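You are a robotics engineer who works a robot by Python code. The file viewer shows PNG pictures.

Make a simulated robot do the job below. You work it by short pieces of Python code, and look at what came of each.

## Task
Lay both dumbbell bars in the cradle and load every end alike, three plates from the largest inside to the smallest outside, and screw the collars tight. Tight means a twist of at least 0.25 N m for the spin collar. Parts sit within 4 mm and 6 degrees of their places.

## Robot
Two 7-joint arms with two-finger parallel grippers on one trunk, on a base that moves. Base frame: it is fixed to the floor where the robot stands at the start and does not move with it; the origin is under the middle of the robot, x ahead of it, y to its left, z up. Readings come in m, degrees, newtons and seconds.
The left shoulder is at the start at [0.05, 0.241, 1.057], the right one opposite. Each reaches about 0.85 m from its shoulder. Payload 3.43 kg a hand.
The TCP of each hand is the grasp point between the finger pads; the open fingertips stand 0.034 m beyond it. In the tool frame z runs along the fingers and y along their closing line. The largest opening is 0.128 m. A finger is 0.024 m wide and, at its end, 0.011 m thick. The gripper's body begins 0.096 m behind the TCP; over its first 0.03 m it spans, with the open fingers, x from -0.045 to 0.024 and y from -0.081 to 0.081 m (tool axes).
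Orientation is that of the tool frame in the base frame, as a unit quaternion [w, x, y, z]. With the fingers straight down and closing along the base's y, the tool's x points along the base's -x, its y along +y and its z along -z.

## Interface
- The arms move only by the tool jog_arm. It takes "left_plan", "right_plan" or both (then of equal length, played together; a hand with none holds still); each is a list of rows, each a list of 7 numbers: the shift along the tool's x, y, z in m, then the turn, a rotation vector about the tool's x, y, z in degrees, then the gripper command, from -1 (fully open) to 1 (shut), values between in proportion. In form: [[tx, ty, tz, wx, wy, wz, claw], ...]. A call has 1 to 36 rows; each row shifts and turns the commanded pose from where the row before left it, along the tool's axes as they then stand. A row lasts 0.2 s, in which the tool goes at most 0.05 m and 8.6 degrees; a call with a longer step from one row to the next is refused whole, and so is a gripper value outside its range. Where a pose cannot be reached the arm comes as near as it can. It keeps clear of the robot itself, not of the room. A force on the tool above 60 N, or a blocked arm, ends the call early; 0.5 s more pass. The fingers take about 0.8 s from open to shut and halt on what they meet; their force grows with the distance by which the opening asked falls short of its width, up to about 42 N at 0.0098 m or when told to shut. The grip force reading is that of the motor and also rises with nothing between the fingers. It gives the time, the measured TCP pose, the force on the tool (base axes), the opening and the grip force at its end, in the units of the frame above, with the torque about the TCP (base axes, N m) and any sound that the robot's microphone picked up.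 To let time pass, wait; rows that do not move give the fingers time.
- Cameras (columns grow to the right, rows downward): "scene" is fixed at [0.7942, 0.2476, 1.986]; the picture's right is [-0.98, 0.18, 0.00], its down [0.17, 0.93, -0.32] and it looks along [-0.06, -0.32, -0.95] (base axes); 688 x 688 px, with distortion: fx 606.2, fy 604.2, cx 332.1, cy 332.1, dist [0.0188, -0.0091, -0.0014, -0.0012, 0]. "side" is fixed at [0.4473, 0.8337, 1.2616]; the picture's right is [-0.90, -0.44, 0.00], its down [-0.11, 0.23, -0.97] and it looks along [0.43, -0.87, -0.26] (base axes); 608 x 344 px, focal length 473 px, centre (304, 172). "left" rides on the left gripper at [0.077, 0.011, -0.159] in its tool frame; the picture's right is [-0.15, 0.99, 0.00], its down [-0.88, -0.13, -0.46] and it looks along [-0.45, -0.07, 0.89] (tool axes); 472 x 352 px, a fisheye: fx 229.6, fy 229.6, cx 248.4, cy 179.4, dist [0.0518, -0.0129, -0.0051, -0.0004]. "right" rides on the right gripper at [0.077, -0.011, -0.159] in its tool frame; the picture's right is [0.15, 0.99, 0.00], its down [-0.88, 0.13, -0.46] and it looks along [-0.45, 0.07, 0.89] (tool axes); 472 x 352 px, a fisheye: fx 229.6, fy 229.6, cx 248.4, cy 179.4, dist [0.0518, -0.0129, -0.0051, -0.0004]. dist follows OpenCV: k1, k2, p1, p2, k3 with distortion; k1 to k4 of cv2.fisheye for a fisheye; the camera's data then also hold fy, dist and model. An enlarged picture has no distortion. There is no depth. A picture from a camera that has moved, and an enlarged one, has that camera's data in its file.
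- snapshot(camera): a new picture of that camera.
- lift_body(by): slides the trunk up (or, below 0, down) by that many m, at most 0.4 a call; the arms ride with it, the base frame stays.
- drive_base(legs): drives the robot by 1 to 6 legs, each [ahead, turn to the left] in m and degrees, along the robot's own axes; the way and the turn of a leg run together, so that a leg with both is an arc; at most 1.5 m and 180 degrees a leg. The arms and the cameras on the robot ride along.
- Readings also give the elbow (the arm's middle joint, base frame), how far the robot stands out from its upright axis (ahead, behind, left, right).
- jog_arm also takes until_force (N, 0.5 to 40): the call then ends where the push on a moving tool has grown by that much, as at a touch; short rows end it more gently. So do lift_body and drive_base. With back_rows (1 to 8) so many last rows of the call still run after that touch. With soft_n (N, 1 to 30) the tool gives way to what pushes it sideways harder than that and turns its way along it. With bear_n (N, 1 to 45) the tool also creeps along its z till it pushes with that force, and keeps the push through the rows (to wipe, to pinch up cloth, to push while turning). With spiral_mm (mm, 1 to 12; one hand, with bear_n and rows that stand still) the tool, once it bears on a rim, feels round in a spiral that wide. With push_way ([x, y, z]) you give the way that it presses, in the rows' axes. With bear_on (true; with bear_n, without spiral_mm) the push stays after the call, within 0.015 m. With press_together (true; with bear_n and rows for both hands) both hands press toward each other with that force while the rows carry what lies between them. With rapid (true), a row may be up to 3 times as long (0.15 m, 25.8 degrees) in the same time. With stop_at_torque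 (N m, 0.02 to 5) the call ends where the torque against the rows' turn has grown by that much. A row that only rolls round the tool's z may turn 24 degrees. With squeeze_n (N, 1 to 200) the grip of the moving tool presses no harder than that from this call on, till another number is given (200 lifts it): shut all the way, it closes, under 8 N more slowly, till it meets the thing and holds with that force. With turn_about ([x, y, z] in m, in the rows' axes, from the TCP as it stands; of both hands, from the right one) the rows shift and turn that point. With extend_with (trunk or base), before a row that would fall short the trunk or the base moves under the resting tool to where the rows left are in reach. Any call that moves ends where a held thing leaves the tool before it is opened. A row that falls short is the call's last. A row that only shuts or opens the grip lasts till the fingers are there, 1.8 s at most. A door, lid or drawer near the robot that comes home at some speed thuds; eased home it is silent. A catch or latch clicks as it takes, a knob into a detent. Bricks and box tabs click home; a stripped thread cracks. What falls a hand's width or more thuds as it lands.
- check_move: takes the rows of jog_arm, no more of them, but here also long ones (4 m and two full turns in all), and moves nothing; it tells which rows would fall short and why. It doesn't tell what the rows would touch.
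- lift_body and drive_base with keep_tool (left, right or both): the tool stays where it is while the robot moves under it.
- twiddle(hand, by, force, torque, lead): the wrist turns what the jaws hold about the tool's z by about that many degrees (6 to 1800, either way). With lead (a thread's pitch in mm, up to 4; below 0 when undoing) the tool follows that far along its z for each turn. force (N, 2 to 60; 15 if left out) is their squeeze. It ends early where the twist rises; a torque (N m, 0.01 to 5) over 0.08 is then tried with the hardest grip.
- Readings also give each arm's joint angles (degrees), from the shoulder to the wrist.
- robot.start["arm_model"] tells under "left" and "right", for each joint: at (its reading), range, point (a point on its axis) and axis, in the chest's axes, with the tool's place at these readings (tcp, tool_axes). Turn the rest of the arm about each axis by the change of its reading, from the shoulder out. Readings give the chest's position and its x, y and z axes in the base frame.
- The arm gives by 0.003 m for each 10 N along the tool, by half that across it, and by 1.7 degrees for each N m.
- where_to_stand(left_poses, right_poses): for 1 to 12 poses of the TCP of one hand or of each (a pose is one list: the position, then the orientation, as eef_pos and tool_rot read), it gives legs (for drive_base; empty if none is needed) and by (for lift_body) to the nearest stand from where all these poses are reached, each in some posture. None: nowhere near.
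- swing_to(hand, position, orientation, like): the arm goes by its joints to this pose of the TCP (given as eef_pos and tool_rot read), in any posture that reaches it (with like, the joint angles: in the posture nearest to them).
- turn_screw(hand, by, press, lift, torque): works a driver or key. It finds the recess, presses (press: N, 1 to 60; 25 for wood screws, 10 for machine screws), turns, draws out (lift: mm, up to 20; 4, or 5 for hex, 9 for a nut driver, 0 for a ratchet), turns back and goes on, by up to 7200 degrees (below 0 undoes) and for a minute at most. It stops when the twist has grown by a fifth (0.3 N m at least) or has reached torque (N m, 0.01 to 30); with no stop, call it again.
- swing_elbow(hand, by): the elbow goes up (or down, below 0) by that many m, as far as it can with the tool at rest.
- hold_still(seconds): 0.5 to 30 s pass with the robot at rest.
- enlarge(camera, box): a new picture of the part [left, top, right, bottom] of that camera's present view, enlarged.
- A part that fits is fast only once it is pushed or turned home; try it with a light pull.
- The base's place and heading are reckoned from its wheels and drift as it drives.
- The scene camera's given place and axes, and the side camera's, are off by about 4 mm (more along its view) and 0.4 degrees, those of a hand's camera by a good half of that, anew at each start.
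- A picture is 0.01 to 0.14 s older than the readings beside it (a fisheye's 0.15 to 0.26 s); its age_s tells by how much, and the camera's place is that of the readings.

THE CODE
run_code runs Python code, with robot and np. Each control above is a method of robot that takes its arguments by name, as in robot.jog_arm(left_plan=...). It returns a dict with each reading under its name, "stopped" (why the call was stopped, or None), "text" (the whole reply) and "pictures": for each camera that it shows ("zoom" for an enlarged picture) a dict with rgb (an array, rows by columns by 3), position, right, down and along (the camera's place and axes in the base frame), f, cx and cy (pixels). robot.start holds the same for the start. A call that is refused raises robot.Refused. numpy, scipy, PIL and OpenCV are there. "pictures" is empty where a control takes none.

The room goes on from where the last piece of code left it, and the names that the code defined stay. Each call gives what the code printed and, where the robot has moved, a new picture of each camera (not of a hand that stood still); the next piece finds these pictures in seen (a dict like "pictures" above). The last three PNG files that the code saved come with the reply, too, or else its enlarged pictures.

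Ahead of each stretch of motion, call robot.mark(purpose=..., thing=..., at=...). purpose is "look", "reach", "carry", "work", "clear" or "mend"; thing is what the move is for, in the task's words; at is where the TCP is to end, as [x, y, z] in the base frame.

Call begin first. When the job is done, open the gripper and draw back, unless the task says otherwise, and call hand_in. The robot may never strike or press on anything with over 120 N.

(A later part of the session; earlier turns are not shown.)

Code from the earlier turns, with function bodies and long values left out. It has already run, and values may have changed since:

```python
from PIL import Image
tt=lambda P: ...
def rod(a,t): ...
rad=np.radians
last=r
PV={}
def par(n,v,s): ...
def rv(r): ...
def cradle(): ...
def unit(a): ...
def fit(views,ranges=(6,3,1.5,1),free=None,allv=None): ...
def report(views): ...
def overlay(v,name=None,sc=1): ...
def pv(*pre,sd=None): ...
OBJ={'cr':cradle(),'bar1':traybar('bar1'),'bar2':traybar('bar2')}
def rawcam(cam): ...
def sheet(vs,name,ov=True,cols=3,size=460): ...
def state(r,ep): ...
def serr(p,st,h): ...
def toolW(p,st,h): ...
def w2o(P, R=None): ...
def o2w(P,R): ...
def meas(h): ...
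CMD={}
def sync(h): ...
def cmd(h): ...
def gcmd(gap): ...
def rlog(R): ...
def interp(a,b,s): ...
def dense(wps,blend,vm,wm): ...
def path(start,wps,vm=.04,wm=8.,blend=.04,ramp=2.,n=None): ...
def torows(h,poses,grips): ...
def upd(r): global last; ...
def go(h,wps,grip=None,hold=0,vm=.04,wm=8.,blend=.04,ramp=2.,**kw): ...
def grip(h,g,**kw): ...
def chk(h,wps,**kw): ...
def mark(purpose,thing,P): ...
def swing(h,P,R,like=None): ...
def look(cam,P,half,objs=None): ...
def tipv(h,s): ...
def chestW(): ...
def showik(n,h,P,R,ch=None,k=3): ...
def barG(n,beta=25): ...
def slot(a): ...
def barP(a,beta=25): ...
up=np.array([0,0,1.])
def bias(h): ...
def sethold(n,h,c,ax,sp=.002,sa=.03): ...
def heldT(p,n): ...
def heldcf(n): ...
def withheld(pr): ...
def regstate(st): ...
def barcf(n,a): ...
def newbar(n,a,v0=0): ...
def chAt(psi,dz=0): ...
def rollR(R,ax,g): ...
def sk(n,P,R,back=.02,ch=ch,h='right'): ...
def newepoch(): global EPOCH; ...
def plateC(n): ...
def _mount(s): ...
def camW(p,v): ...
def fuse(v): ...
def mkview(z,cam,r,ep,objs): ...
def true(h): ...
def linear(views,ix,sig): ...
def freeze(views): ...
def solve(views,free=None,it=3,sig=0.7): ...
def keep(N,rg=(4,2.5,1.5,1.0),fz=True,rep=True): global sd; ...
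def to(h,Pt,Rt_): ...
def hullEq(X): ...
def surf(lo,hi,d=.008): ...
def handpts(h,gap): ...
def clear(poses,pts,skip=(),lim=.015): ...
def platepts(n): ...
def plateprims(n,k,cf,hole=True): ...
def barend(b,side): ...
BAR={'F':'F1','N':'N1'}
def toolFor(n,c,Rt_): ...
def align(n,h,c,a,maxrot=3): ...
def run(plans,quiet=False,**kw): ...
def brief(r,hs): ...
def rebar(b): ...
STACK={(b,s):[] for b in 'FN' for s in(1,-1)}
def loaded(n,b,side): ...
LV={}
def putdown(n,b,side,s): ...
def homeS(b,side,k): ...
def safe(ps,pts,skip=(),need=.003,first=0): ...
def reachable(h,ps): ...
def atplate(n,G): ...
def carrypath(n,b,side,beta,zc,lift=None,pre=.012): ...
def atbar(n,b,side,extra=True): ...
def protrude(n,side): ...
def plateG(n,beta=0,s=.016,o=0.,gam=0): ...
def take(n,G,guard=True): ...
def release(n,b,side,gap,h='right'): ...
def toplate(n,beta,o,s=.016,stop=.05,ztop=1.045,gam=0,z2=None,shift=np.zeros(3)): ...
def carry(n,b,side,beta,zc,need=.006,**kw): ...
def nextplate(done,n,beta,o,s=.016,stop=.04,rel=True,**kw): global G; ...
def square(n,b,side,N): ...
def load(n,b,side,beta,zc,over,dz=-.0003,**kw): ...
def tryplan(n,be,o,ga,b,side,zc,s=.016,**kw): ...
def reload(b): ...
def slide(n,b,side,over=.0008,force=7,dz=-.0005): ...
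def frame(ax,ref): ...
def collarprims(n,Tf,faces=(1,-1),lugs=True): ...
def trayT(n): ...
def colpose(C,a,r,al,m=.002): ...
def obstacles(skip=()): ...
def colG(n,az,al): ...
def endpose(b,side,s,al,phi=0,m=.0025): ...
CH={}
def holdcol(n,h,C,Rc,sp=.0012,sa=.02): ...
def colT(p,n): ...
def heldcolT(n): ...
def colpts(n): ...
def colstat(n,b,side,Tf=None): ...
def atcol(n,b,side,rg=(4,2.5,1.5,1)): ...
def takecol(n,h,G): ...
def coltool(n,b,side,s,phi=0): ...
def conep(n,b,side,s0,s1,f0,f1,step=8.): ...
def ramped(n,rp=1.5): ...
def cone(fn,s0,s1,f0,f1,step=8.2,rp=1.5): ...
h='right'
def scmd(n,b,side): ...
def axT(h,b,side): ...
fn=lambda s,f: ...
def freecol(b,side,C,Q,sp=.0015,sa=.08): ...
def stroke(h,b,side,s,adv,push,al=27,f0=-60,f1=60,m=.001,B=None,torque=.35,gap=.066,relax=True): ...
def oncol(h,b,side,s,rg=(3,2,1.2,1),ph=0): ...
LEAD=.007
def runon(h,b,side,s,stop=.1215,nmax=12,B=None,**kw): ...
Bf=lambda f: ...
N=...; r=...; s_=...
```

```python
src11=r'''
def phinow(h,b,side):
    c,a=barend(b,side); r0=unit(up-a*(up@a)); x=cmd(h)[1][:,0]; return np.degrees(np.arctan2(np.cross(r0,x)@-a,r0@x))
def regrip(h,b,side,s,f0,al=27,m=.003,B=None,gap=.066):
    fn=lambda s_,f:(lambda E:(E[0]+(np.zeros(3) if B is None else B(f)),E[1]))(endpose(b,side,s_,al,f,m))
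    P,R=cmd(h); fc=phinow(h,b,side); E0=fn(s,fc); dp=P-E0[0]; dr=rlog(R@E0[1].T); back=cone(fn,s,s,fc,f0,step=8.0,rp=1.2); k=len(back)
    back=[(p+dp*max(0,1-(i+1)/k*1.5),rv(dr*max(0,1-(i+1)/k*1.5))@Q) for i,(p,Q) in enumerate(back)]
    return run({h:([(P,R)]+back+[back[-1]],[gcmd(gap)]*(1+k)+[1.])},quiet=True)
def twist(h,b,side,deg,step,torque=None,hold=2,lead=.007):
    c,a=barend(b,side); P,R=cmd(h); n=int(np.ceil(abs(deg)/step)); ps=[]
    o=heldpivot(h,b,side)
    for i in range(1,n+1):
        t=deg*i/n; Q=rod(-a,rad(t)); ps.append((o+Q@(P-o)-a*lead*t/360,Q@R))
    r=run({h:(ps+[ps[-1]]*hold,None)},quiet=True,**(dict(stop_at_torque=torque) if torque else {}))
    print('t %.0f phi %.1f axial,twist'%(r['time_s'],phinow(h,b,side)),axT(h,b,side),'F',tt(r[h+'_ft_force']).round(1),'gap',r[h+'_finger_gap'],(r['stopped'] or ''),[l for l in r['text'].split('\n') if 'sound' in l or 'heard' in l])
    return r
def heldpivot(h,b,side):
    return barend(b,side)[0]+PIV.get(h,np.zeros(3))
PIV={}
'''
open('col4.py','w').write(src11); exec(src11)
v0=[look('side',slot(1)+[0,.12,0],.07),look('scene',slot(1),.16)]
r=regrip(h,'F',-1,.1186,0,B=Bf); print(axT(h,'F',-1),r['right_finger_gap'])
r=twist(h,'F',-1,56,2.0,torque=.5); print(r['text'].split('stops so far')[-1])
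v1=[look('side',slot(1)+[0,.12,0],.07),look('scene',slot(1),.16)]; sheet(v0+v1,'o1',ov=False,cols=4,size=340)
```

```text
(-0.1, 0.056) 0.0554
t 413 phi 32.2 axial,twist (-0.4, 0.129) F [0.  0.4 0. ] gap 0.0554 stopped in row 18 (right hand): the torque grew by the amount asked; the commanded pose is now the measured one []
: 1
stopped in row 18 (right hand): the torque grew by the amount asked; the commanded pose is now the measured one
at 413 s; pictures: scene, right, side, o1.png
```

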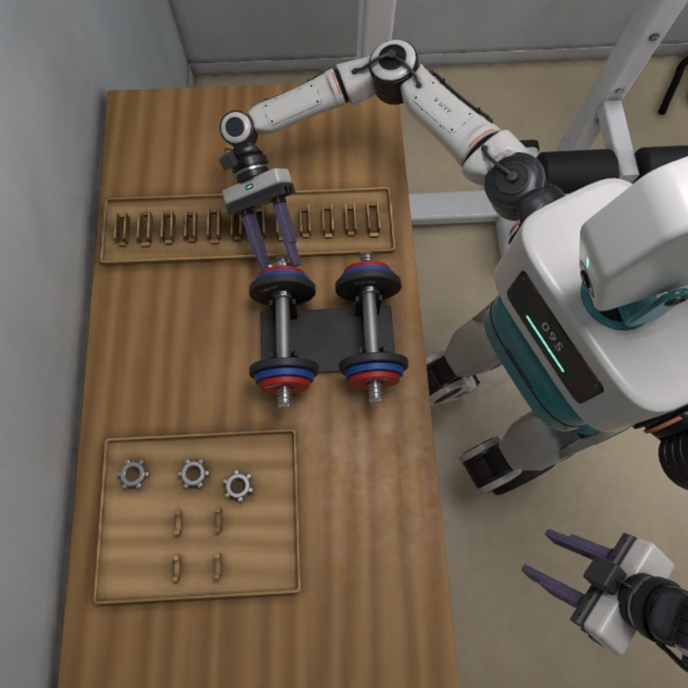

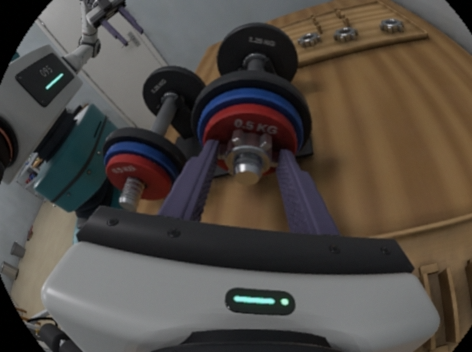

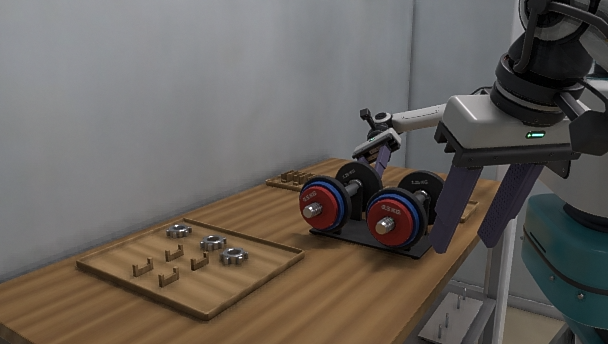

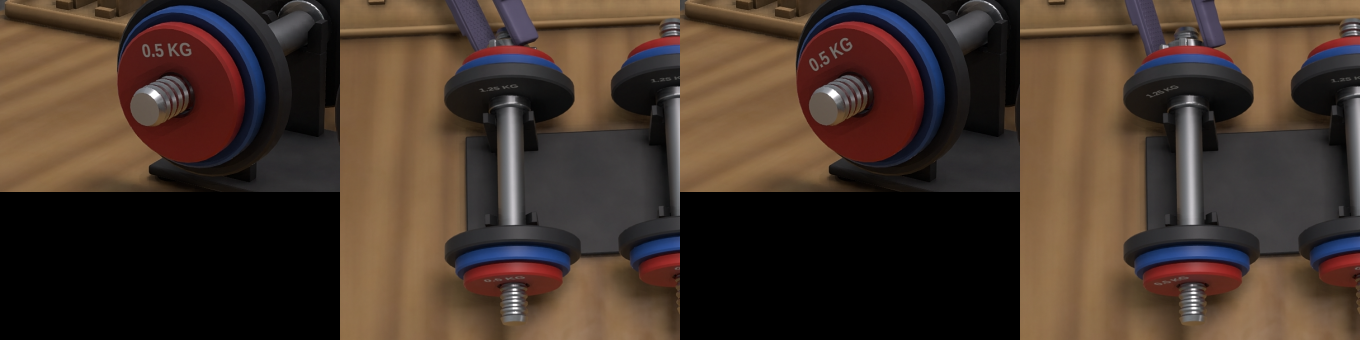

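```python
r=twist(h,'F',-1,3,.6,hold=2); brief(r,[h])
reload('F'); s_,N,Tf=oncol(h,'F',-1,.1186,rg=(2.5,1.5,1)); pv(BAR['F'],'cr_'); sheet(N+[look('side',slot(1)+[0,.12,0],.07)],'o1',cols=4,size=340)
```

```text
t 415 phi 35.2 axial,twist (-0.6, 0.508) F [-1.2  0.7  0.6] gap 0.0554  []
r t=414.7 P [ 0.8372 -0.1675  0.9455] err [ 0.8 -1.1  0.1] F [-1.2  0.7  0.6] T [-0.04 -0.49  0.01] gap 0.0554 J 64 82 -77 73 159 -87 114
t 415 collar s 0.1186 lug 1 tilt -1.4 0.8 bar v 0.0010 axial,twist (-0.7, 0.507) F [-1.2  0.7  0.6] gap 0.0554 true-cmd [-0.  -1.6  0.4] 
cr_u 0.7477; cr_v -0.0199; cr_y 0.0021; F16_u 0.0005; F16_v 0.0010; F16_z 0.0001; F16_a 0.0005; F16_b -0.0002
at 415 s; pictures: scene, side, o1.png
```

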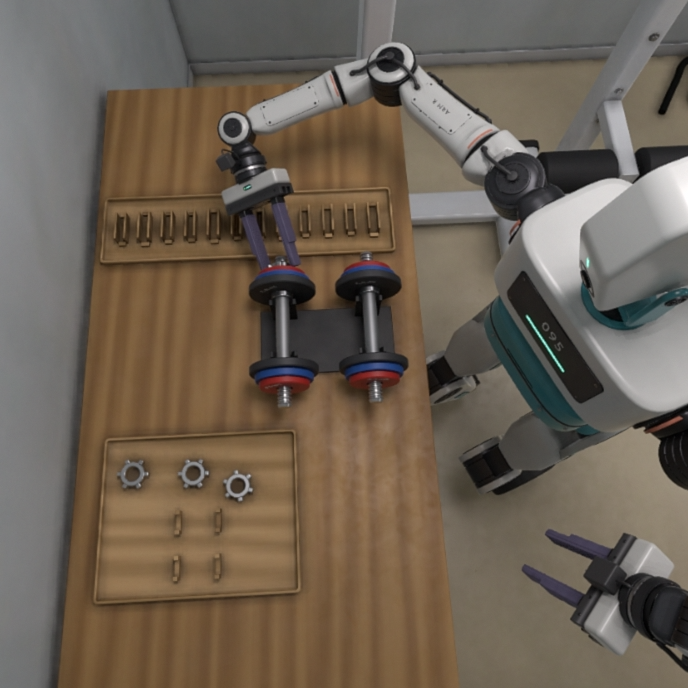

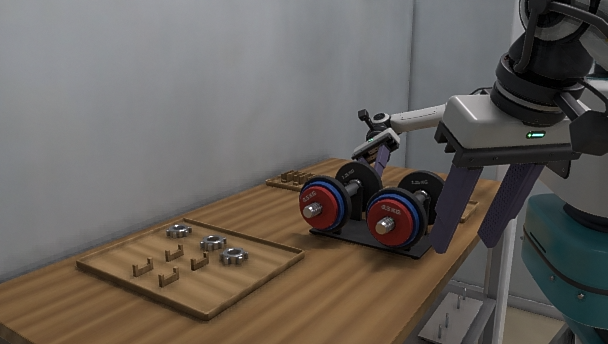

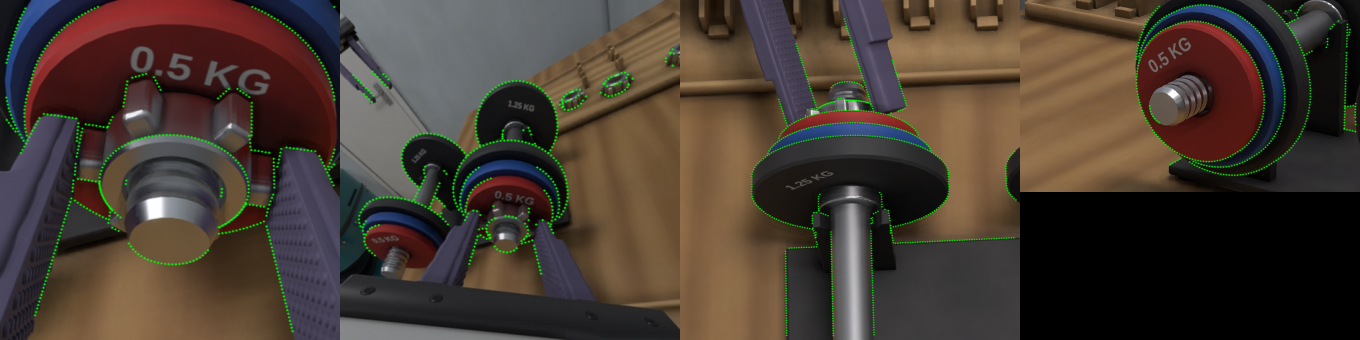

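```python
def fixcol(name,b,side,s,Q):
    bc=barcf(BAR[b],1 if b=='F' else -1); c,a=bc(PV); C=c+a*side*s
    pr=collarprims(name,lambda p:(C,Q),faces=())
    for q in pr: q.use=False
    OBJ[name]=pr
fixcol('cFR','F',-1,.1186,Tf(PV)[1])
G=colG('c3',np.degrees(PV['c3_ph'])+30,25); z=G[1][:,2]; P,R=cmd(h)
w1=P-R[:,2]*.04; 
ps=path((P,R),[(w1,R),(np.array([w1[0],w1[1]+.01,1.075]),rv(rlog(G[1]@R.T)*.3)@R),(G[0]-z*.19,G[1]),(G[0]-z*.04,G[1])],blend=[.02,.05,.05],ramp=2.5)
E=endpose('N',-1,.160,25,-60); E1=endpose('N',-1,.160,25,-20)
p2=path(G,[(G[0]+up*.18,G[1]),(E1[0]+up*.125,E1[1]),E],blend=[.05,.04])
cn=[endpose('N',-1,.15,25,f) for f in(-40,-20,0,20,40,60)]+[endpose('N',-1,.119,27,f) for f in(30,0,-30,-60,-30,0,30,60)]
ok=safe(ps,handpts(h,.066),skip=('c3',),need=.002) and safe(p2+cn,handpts(h,.066),skip=('c3',),need=.001) and reachable(h,ps+[G]) and reachable(h,ps[::3]+[G]+p2[1::2]+cn)
if ok:
    mark('clear','collar',w1); grip(h,gcmd(.066),quiet=True)
    mark('reach','collar',G[0]); r=run({h:(ps+[ps[-1]]*2,None)})
    C=trayT('c3')(PV)[0]; N=[look(h,C,.05),look(h,C,.13),look('side',C+up*.02,.09),look('scene',C,.1)]; keep(N,rg=(3,2,1)); sheet(N,'o1',cols=4,size=340)
    P,R=true(h); G=colG('c3',np.degrees(PV['c3_ph'])+30,25); print(R.T@(G[0]-P),(P-cmd(h)[0])*1e3,np.degrees(rlog(R@cmd(h)[1].T)))
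```

```text
rows 25 near {'R7': (0.009, 0), 'cFR': (0.0054, 0)}
rows 39 near {'tray': (0.0104, 0), 'N': (0.014, 22), 'div': (0.0047, 30), 'B12': (0.0139, 31), 'R9': (0.0017, 32)}
r t=421.0 P [0.8916 0.2456 0.9268] err [-0.6 -0.6 -2.4] F [-0.4 -0.5 -0.2] T [-0.02  0.01 -0.01] gap 0.0665 J 92 6 -91 62 68 -82 72
0 right 333 med 0.25 mm | 1 right 99 med 0.25 mm | 2 side 247 med 0.28 mm | 3 scene 269 med 0.31 mm | 
[-0.0017  0.0015  0.0376] [-0.2022 -1.5409 -2.8281] [-0.0862  0.161   0.1266]
at 421 s; pictures: scene, right, side, o1.png
```

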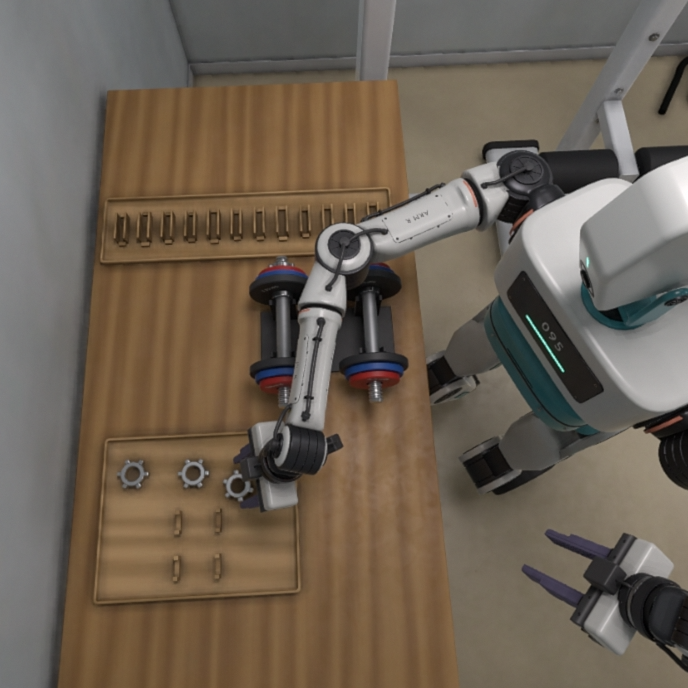

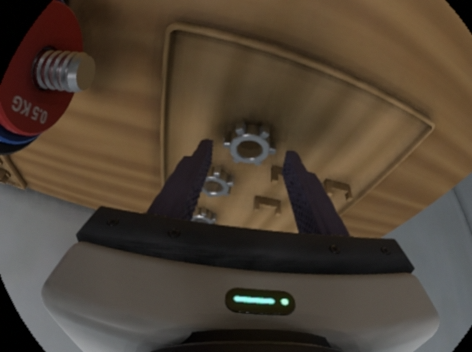

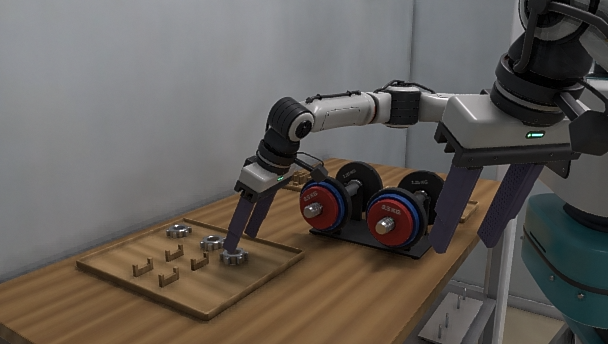

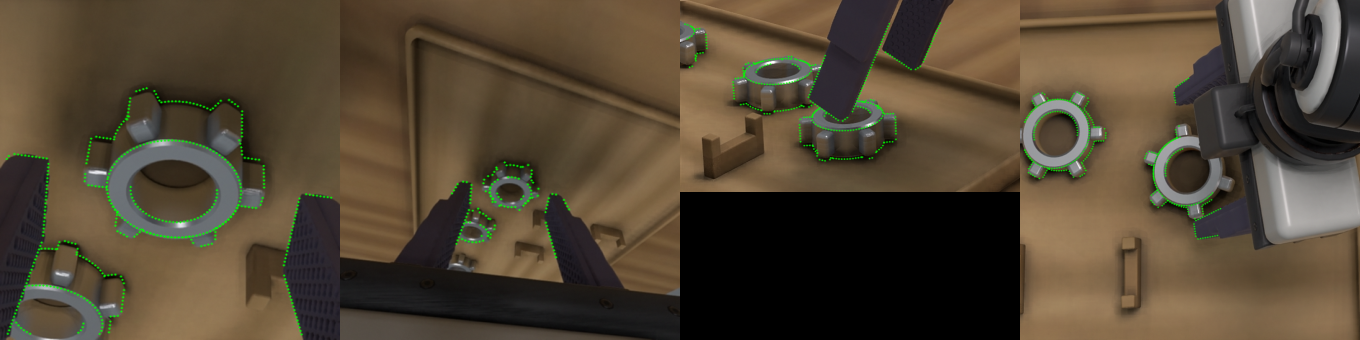

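```python
def holdcol(n,h,C,Rc,sp=.0012,sa=.003):
    P,R=true(h); CH[n]=(h,R.T@Rc); c=R.T@(C-P)
    for i in range(3): par(n+'_h%d'%i,c[i],sp); par(n+'_k%d'%i,0,sa)
if takecol('c3',h,G):
    E=coltool('hc3','N',-1,.160,-60); E1=coltool('hc3','N',-1,.162,-25); P,R=cmd(h)
    ps=path((P,R),[(P+up*.18,R),(E1[0]+up*.125,E1[1]),E],vm=.035,blend=[.05,.04],ramp=2.5)
    if safe(ps,np.r_[colpts('hc3'),handpts(h,.055)],first=3,need=.004) and reachable(h,ps):
        mark('carry','collar',coltool('hc3','N',-1,.147,-60)[0]); r=run({h:(ps+[ps[-1]]*2,None)}); print('elbow',o2w(r['right_elbow'],np.eye(3))[0])
        reload('N'); N=atcol('hc3','N',-1); sheet(N,'o1',cols=4,size=340)
```

```text
r t=424.0 P [0.909  0.249  0.8955] err [-0.1 -1.4 -0.4] F [-1.2 -0.6  0.1] T [-0.01  0.02  0.03] gap 0.0553 J 89 4 -92 55 67 -78 70
rows 26 near {'N': (0.0061, 22), 'div': (0.0122, 22)}
r t=429.7 P [ 0.6589 -0.2147  0.9395] err [ 1.2 -2.4 -0. ] F [ 0.1  0.  -1.7] T [-0.06 -0.01  0.03] gap 0.0553 J 99 147 -120 125 153 -59 17
elbow [ 0.2865 -0.4484  1.0782]
collar s 0.1635 off [ 2.2 -0.   0.4] tilt [ 0.1 -0.  -0.3] bar v -0.0003
hold [ 2.7  0.  32.4] true-cmd [ 1.1 -2.1  0.8]
at 430 s; pictures: scene, right, side, o1.png
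```

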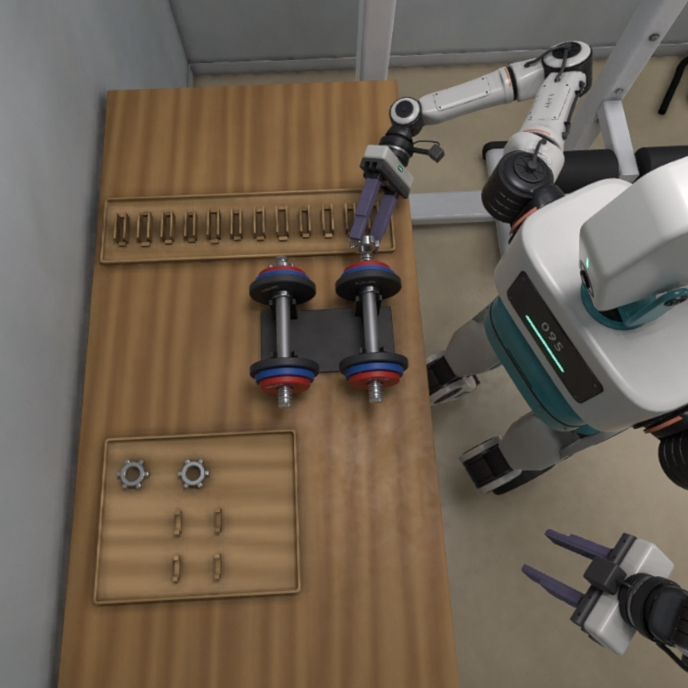

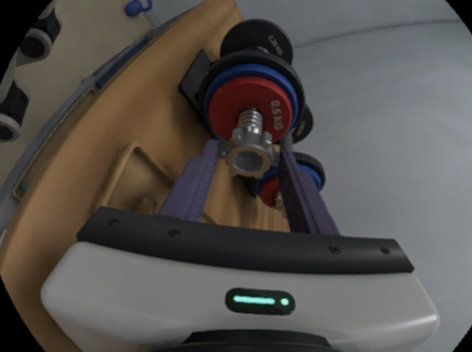

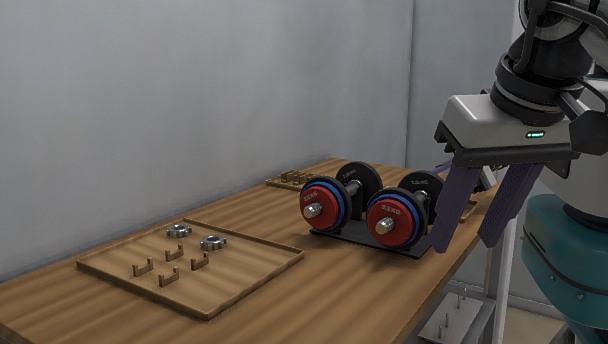

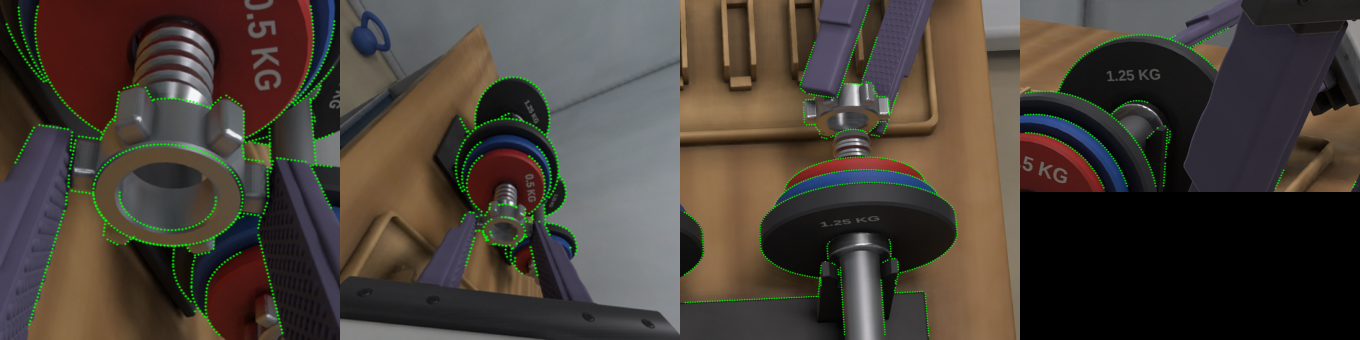

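```python
def startcol(n,b,side,f0=-60,f1=60,Bend=None):
    h=CH[n][0]; c,a=barend(b,side); B=cmd(h)[0]-true(h)[0]; B=B-a*(B@a); Be=B if Bend is None else Bend
    def fn(s,f):
        E=coltool(n,b,side,s,f); x=(f-f0)/(f1-f0); return E[0]+B*(1-x)+Be*x,E[1]
    s0=scmd(n,b,side)
    r=go(h,[fn(s0-.003,f0),fn(.1415,f0)],vm=.003,ramp=1,blend=.001,until_force=4.5,hold=2)
    N=atcol(n,b,side,rg=(3,2,1)); s=(heldcolT(n)(PV)[0]-c)@a
    if abs(s-.1473)>.0013: print('not at the thread'); return None,N
    s0=scmd(n,b,side); ps=cone(fn,s0,s0-.0015,f0,f1); ps=[(p-a*.002*min(1,(i+1)/2),Q) for i,(p,Q) in enumerate(ps)]
    if not reachable(h,ps): return None,N
    r=run({h:(ps+[ps[-1]]*2,None)},stop_at_torque=.35); print(axT(h,b,side))
    N=atcol(n,b,side,rg=(3,2,1)); return (heldcolT(n)(PV)[0]-c)@a,N
s_,N=startcol('hc3','N',-1,Bend=np.array([-.0003,0,0])); sheet(N,'o1',cols=4,size=340)
```

```text
r t=431.9 P [ 0.657  -0.1969  0.9394] err [ 1.6 -4.5  0.3] F [ 0.7 -0.9 -0.7] T [ 0.06 -0.02 -0.07] gap 0.0553 J 98 146 -121 128 154 -55 16
   >> stopped in row 9 (right hand): the force on the tool changed by as much as was asked; the commanded pose now lies on the row's line, as far along as the tool got
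collar s 0.1466 off [ 0.4 -0.  -0.3] tilt [-0.   0.  -0.4] bar v -0.0003
hold [ 2.7  0.1 32.5] true-cmd [ 1.6 -5.2  0.5]
r t=435.8 P [ 0.676  -0.1938  0.9403] err [ 0.2 -4.8  0.2] F [-1.1 -3.2 -3.3] T [-0.   -0.04  0.19] gap 0.0553 J 86 104 -112 99 164 -87 127
(3.2, 0.015)
collar s 0.1442 off [-0.1  0.  -0.2] tilt [ 0.  -0.  -0.6] bar v -0.0003
hold [ 2.7  0.1 32.5] true-cmd [ 0.6 -6.1 -0.2]
at 436 s; pictures: scene, right, side, o1.png
```

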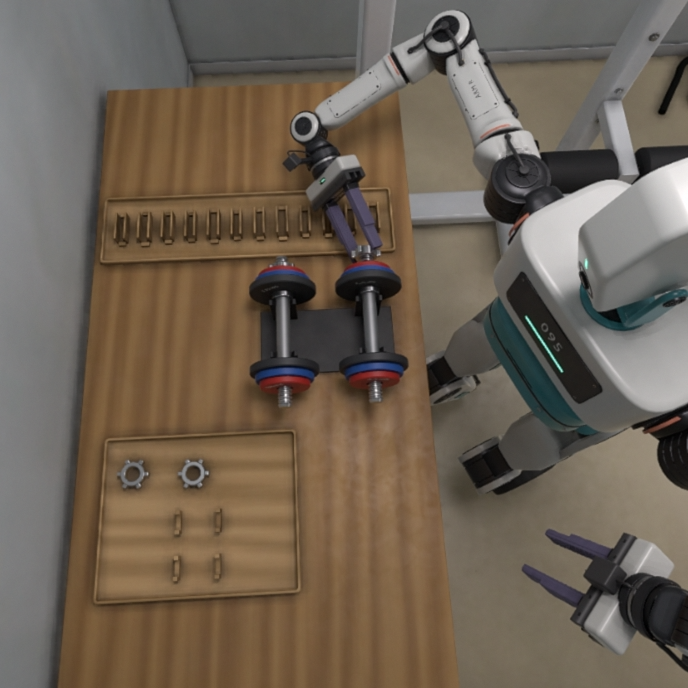

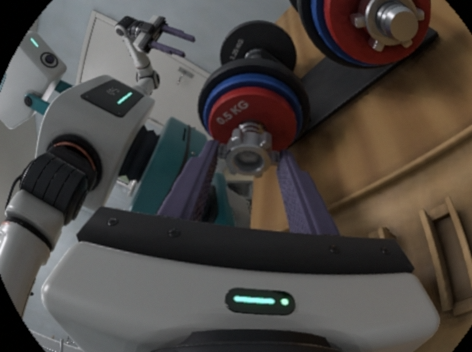

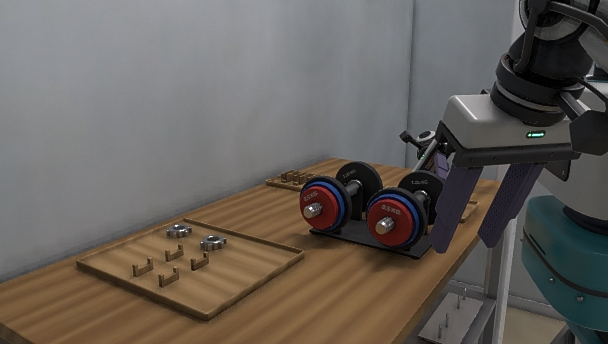

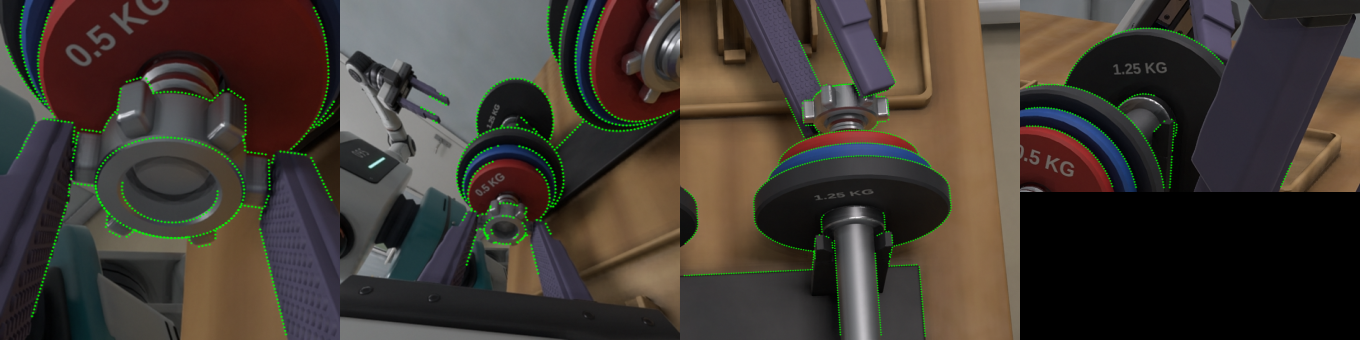

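```python
def rezero(h,b,side):
    c,a=barend(b,side); P,R=cmd(h); Pt,_=true(h); F=axT(h,b,side)[0]
    CMD[h]=w2o(P+a*((Pt-P)@a-F/2300),R)
rezero(h,'N',-1)
Bf=lambda f:np.array([-.0007+.0003*f/60,0,-.0001])
print(clear([endpose('N',-1,s,27,f,.001) for f in(-60,60) for s in(.144,.125)],handpts(h,.066)),reachable(h,[endpose('N',-1,.144,27,f,.001) for f in list(range(60,-61,-10))+list(range(-50,61,10))]))
s_,N=runon(h,'N',-1,s_,B=Bf,nmax=3); sheet(N,'o1',cols=3,size=400)
```

```text
{'div': (0.0066, 2), 'R9': (0.0068, 3)} True
t 445 collar s 0.1419 lug -0 tilt 0.2 -1.5 bar v -0.0003 axial,twist (-0.2, 0.036) F [-4.   0.2 -8.1] gap 0.0553 true-cmd [ 0.7 -0.7 -0.1] 
t 455 collar s 0.1395 lug -0 tilt -0.0 -1.2 bar v -0.0003 axial,twist (2.6, 0.027) F [-1.8 -2.6 -6.6] gap 0.0553 true-cmd [ 1.6 -1.9  0.4] 
t 465 collar s 0.1373 lug 0 tilt 0.1 -0.4 bar v -0.0003 axial,twist (2.2, 0.042) F [-0.9 -2.2 -5.4] gap 0.0553 true-cmd [ 2.3 -2.4  0.9]
at 465 s; pictures: scene, right, side, o1.png
```

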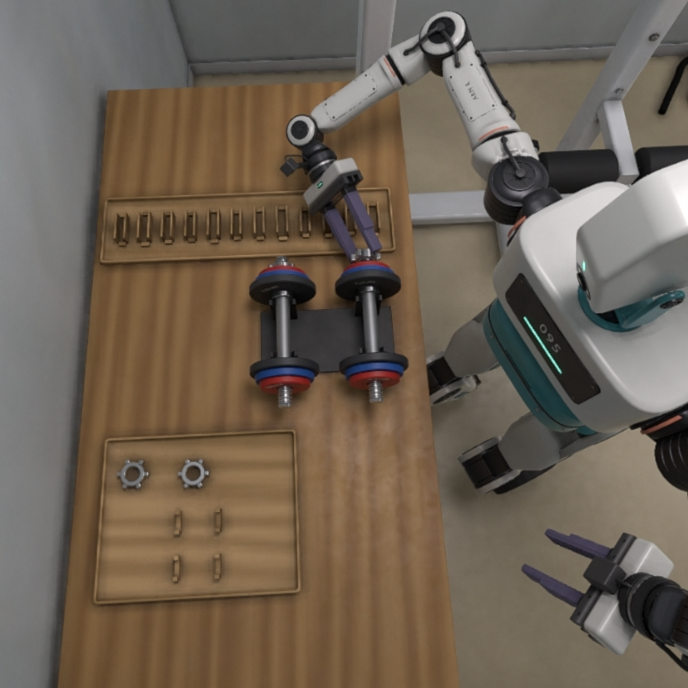

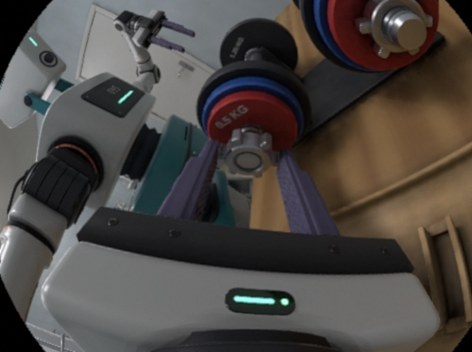

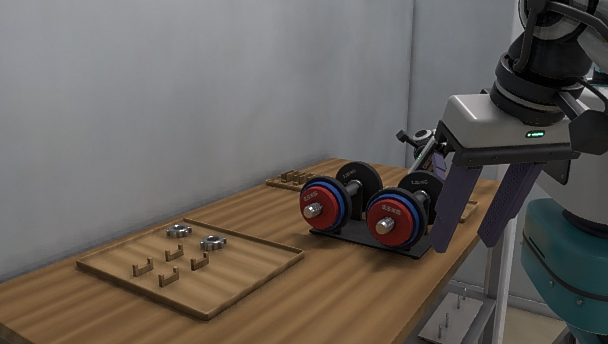

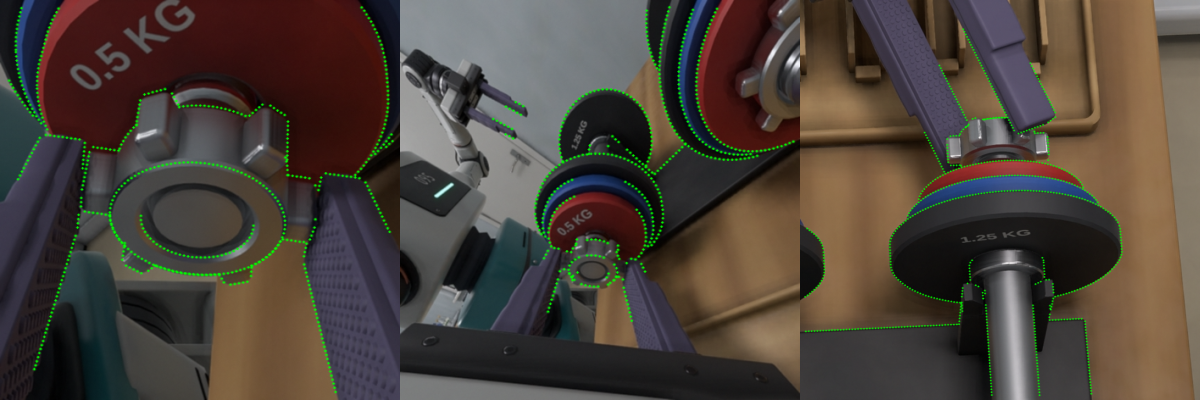

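```python
def rezero(h,b=None,side=None,gain=.8):
    P,R=cmd(h); Pt,Rt_=true(h); F=tt(last[h+'_ft_force']); T_=tt(last[h+'_ft_torque']); z=Rt_[:,2]
    d=z*(F@z)/2700+(F-z*(F@z))/6700
    dr=rlog(Rt_@R.T)-T_*rad(1.2)
    CMD[h]=w2o(P+gain*(Pt-d-P),rv(dr*gain*.5)@R); return np.degrees(dr).round(2)
def runon(h,b,side,s,stop=.1195,nmax=12,B=None,**kw):
    N=Tf=None; f0=kw.get('f0',-60); f1=kw.get('f1',60); adv=LEAD*(f1-f0)/360
    for i in range(nmax):
        if s-adv<stop: break
        rezero(h)
        r=stroke(h,b,side,s,adv+.0001,0,m=.001 if s>.129 else .003,B=B,**kw)
        s2,N,Tf=oncol(h,b,side,s-adv,rg=(2.5,1.5,1))
        ok=not r['stopped'] and abs(s-s2-adv)<.0012 and r[h+'_finger_gap']>.049 and np.linalg.norm(r[h+'_ft_force'])<12; s=s2
        if not ok: print('check'); break
    return s,N,Tf
s_,N,Tf=runon(h,'N',-1,s_,stop=.1187,torque=.25); sheet(N,'o1',cols=3,size=400); print(last['robot x, y, heading'])
```

```text
t 475 collar s 0.1348 lug 0 tilt 0.0 0.5 bar v -0.0003 axial,twist (1.6, 0.044) F [ 2.8 -1.6 -1.8] gap 0.0553 true-cmd [ 1.5 -1.3  0.8] 
t 484 collar s 0.1324 lug 0 tilt 0.0 -0.1 bar v -0.0003 axial,twist (-0.6, 0.025) F [5.2 0.6 1.7] gap 0.0553 true-cmd [0.8 0.2 0.7] 
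t 493 collar s 0.1303 lug 0 tilt 0.6 -0.6 bar v -0.0003 axial,twist (-0.6, 0.007) F [1.4 0.6 0.7] gap 0.0553 true-cmd [ 0.5 -0.6  0.6] 
t 502 collar s 0.1278 lug -0 tilt 1.0 -1.3 bar v -0.0003 axial,twist (2.3, 0.024) F [ 2.1 -2.3  0.3] gap 0.0553 true-cmd [0.3 0.1 0.5] 
t 511 collar s 0.1256 lug 0 tilt 0.3 -0.1 bar v -0.0003 axial,twist (3.0, -0.014) F [ 0.9 -3.  -2.7] gap 0.0553 true-cmd [ 0.3 -1.1  0.5] 
t 521 collar s 0.1231 lug -0 tilt 0.7 -0.5 bar v -0.0003 axial,twist (3.7, 0.019) F [-0.9 -3.7 -0.9] gap 0.0553 true-cmd [ 0.1 -0.4  0.2] 
t 530 collar s 0.1209 lug -0 tilt -0.4 0.8 bar v -0.0003 axial,twist (3.6, 0.059) F [-1.4 -3.6 -0.7] gap 0.0553 true-cmd [-0.  -1.   0.3] 
[0.2822, -0.0143, 17.0]
at 530 s; pictures: scene, right, side, o1.png
```

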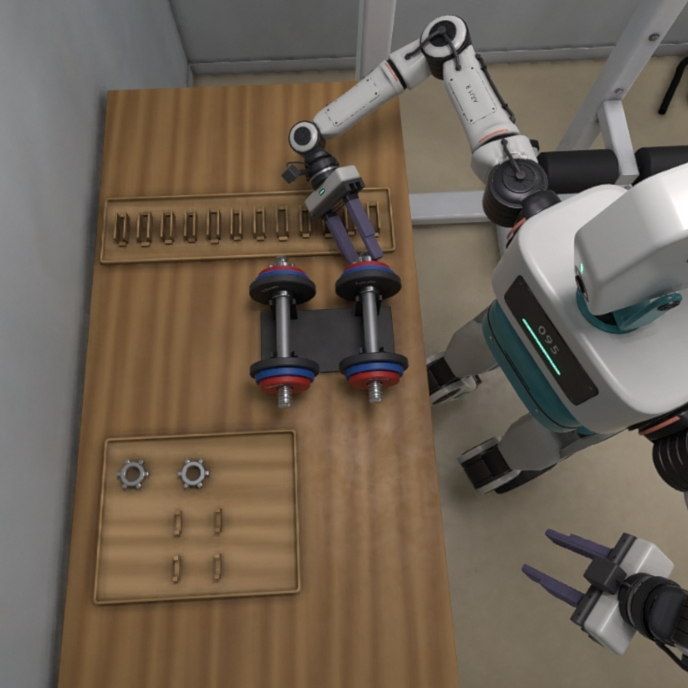

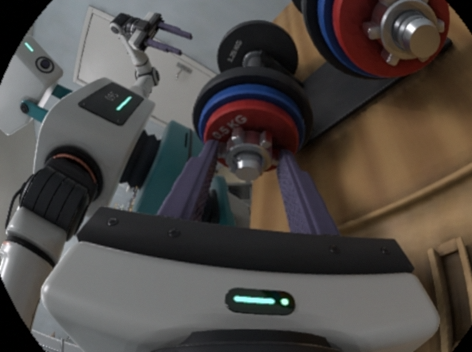

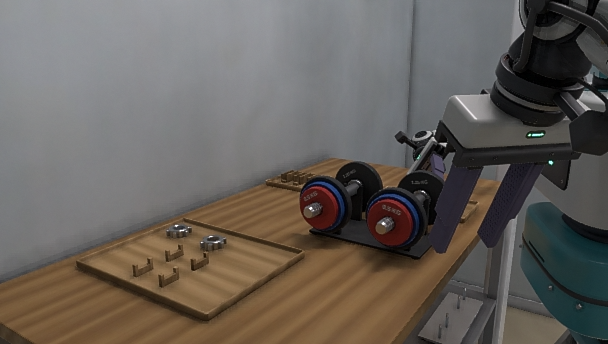

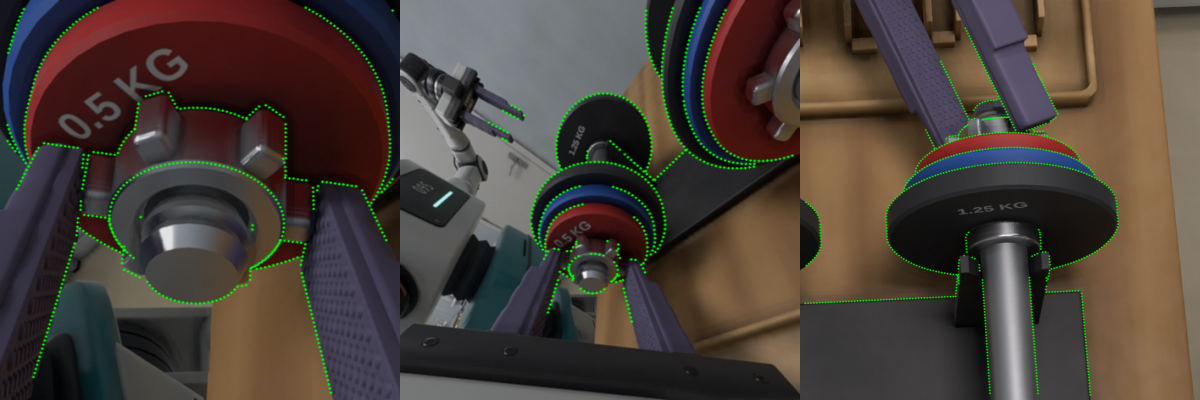

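```python
rezero(h); r=stroke(h,'N',-1,s_,.0024,0,m=.003,torque=.25)
s_,N,Tf=oncol(h,'N',-1,s_-.0022,rg=(2.5,1.5,1)); print(last['chest position'])
if not r['stopped']:
    rezero(h); r=regrip(h,'N',-1,s_,0); print(axT(h,'N',-1),r['right_finger_gap'])
    r=twist(h,'N',-1,16,2.0)
reload('N'); s_,N,Tf=oncol(h,'N',-1,.1186,rg=(2.5,1.5,1)); sheet(N+[look('side',slot(-1)+[0,.12,0],.07)],'o1',cols=4,size=340)
```

```text
t 539 collar s 0.1189 lug 0 tilt -0.9 1.5 bar v -0.0003 axial,twist (0.3, 0.032) F [-0.4 -0.3 -2.1] gap 0.0553 true-cmd [ 0.2 -0.3  0.4] 
[0.2853, -0.0139, 1.1152]
(0.1, 0.013) 0.0553
t 545 phi 16.0 axial,twist (-3.7, 0.236) F [ 4.   3.6 -0.1] gap 0.0553  []
t 545 collar s 0.1187 lug -0 tilt -1.6 -0.6 bar v -0.0003 axial,twist (-3.6, 0.237) F [ 4.   3.6 -0.1] gap 0.0553 true-cmd [1.9 0.9 1. ]
at 545 s; pictures: scene, right, side, o1.png
```

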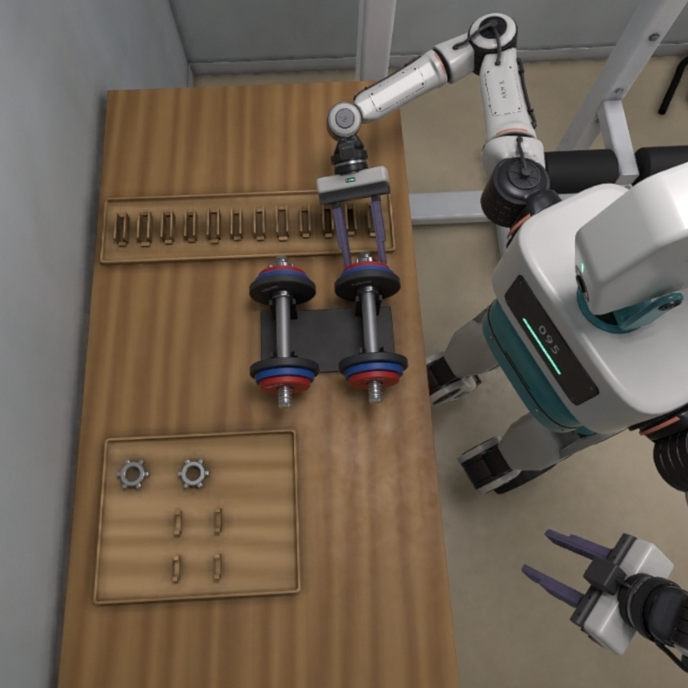

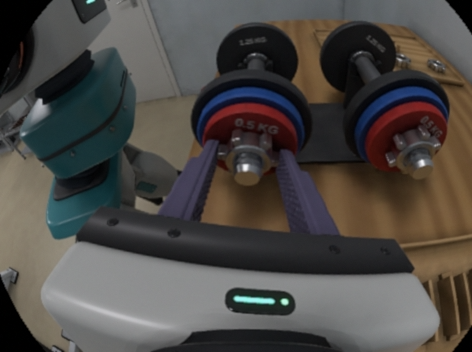

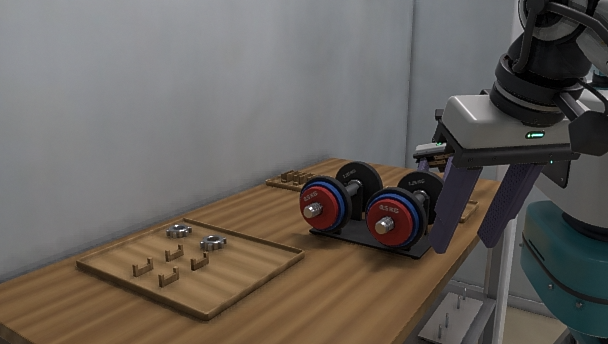

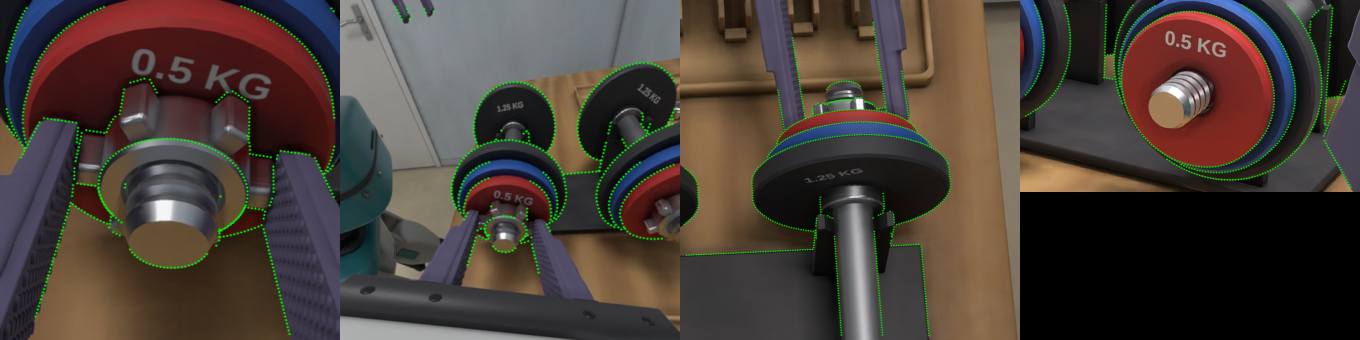

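```python
for i in range(3):
    r=twist(h,'N',-1,12,1.5,lead=0)
    if axT(h,'N',-1)[1]>.45: break
reload('N'); s_,N,Tf=oncol(h,'N',-1,.1186,rg=(2.5,1.5,1)); pv(BAR['N']); sheet(N+[look('side',slot(-1)+[0,.12,0],.07)],'o1',cols=4,size=340)
```

```text
t 547 phi 28.1 axial,twist (-1.2, 0.071) F [3.5 1.2 0.1] gap 0.0553  []
t 549 phi 40.1 axial,twist (-3.2, 0.28) F [3.6 3.2 0.6] gap 0.0553  []
t 551 phi 52.1 axial,twist (0.8, 0.201) F [ 4.2 -0.8  0.8] gap 0.0553  []
t 551 collar s 0.1188 lug -0 tilt -1.4 1.4 bar v -0.0010 axial,twist (0.8, 0.201) F [ 4.2 -0.8  0.8] gap 0.0553 true-cmd [ 2.1  0.3 -0.5] 
N17_u 0.0007; N17_v -0.0010; N17_z 0.0000; N17_a -0.0006; N17_b -0.0003
at 551 s; pictures: scene, right, side, o1.png
```

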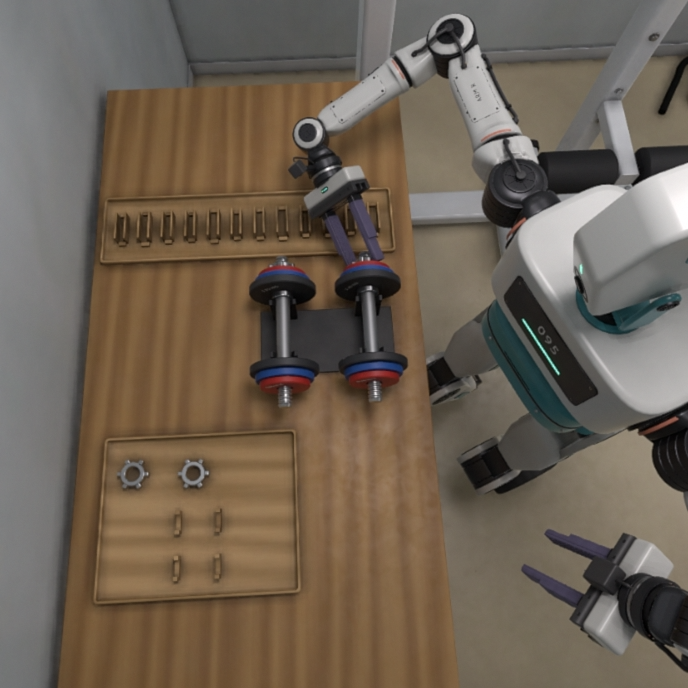

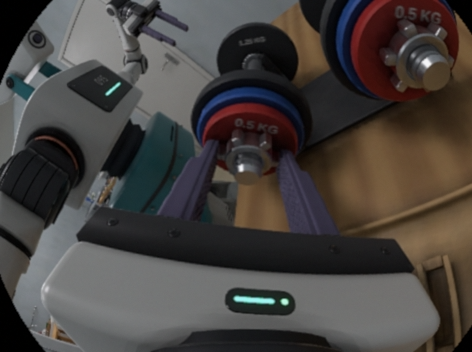

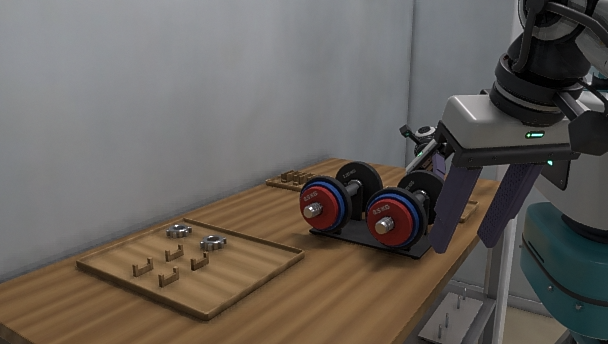

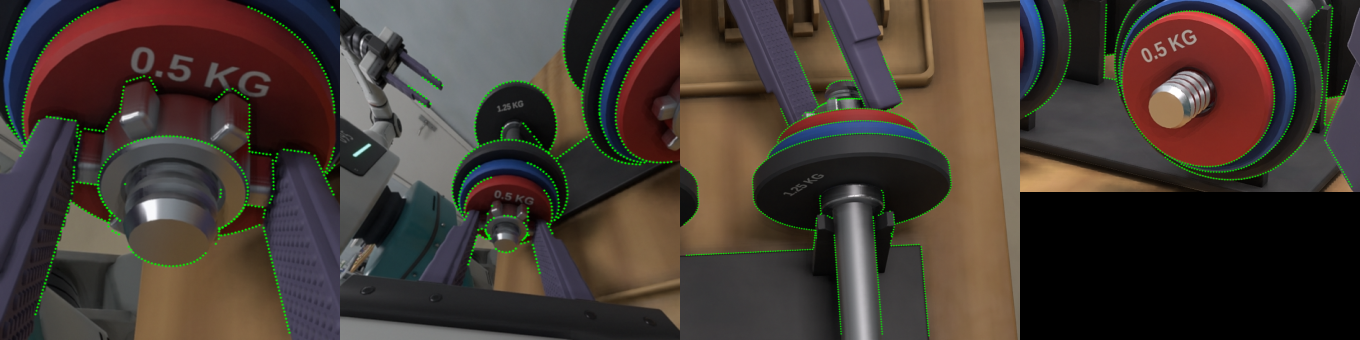

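```python
r=twist(h,'N',-1,3,.6,lead=0); brief(r,[h]); Image.new('RGB',(8,8)).save('z.png')
```

```text
t 552 phi 55.1 axial,twist (-1.1, 0.494) F [5.7 1.1 0.8] gap 0.0553  []
r t=552.5 P [ 0.6786 -0.1691  0.9415] err [ 2.6  0.  -0.3] F [5.7 1.1 0.8] T [ 0.3  -0.53  0.06] gap 0.0553 J 84 105 -106 105 162 -82 127
at 553 s; pictures: scene, side, z.png
```

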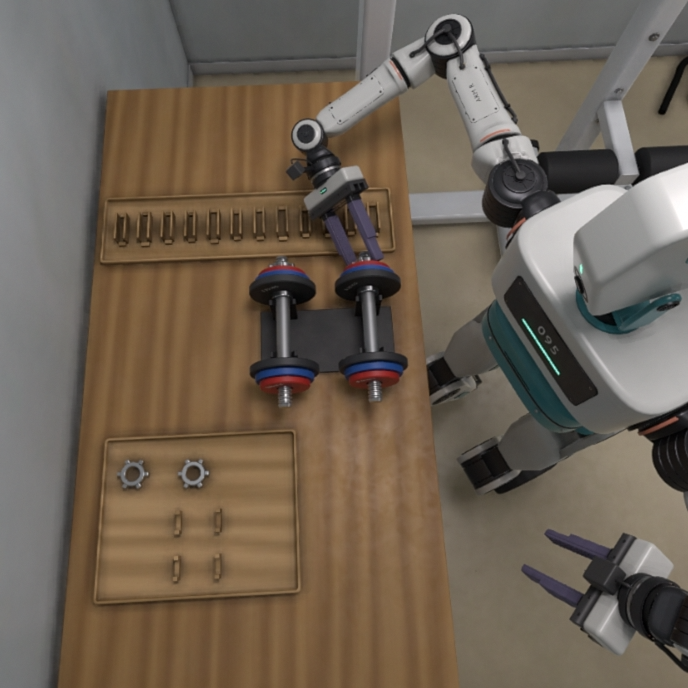

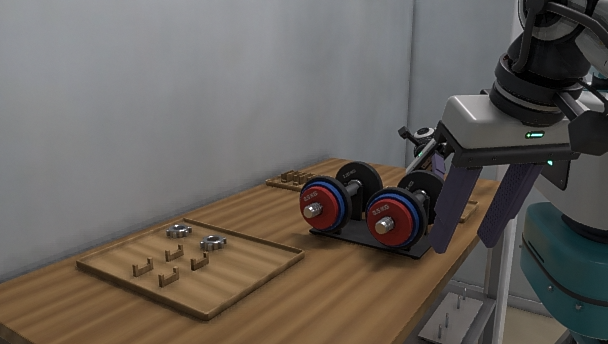

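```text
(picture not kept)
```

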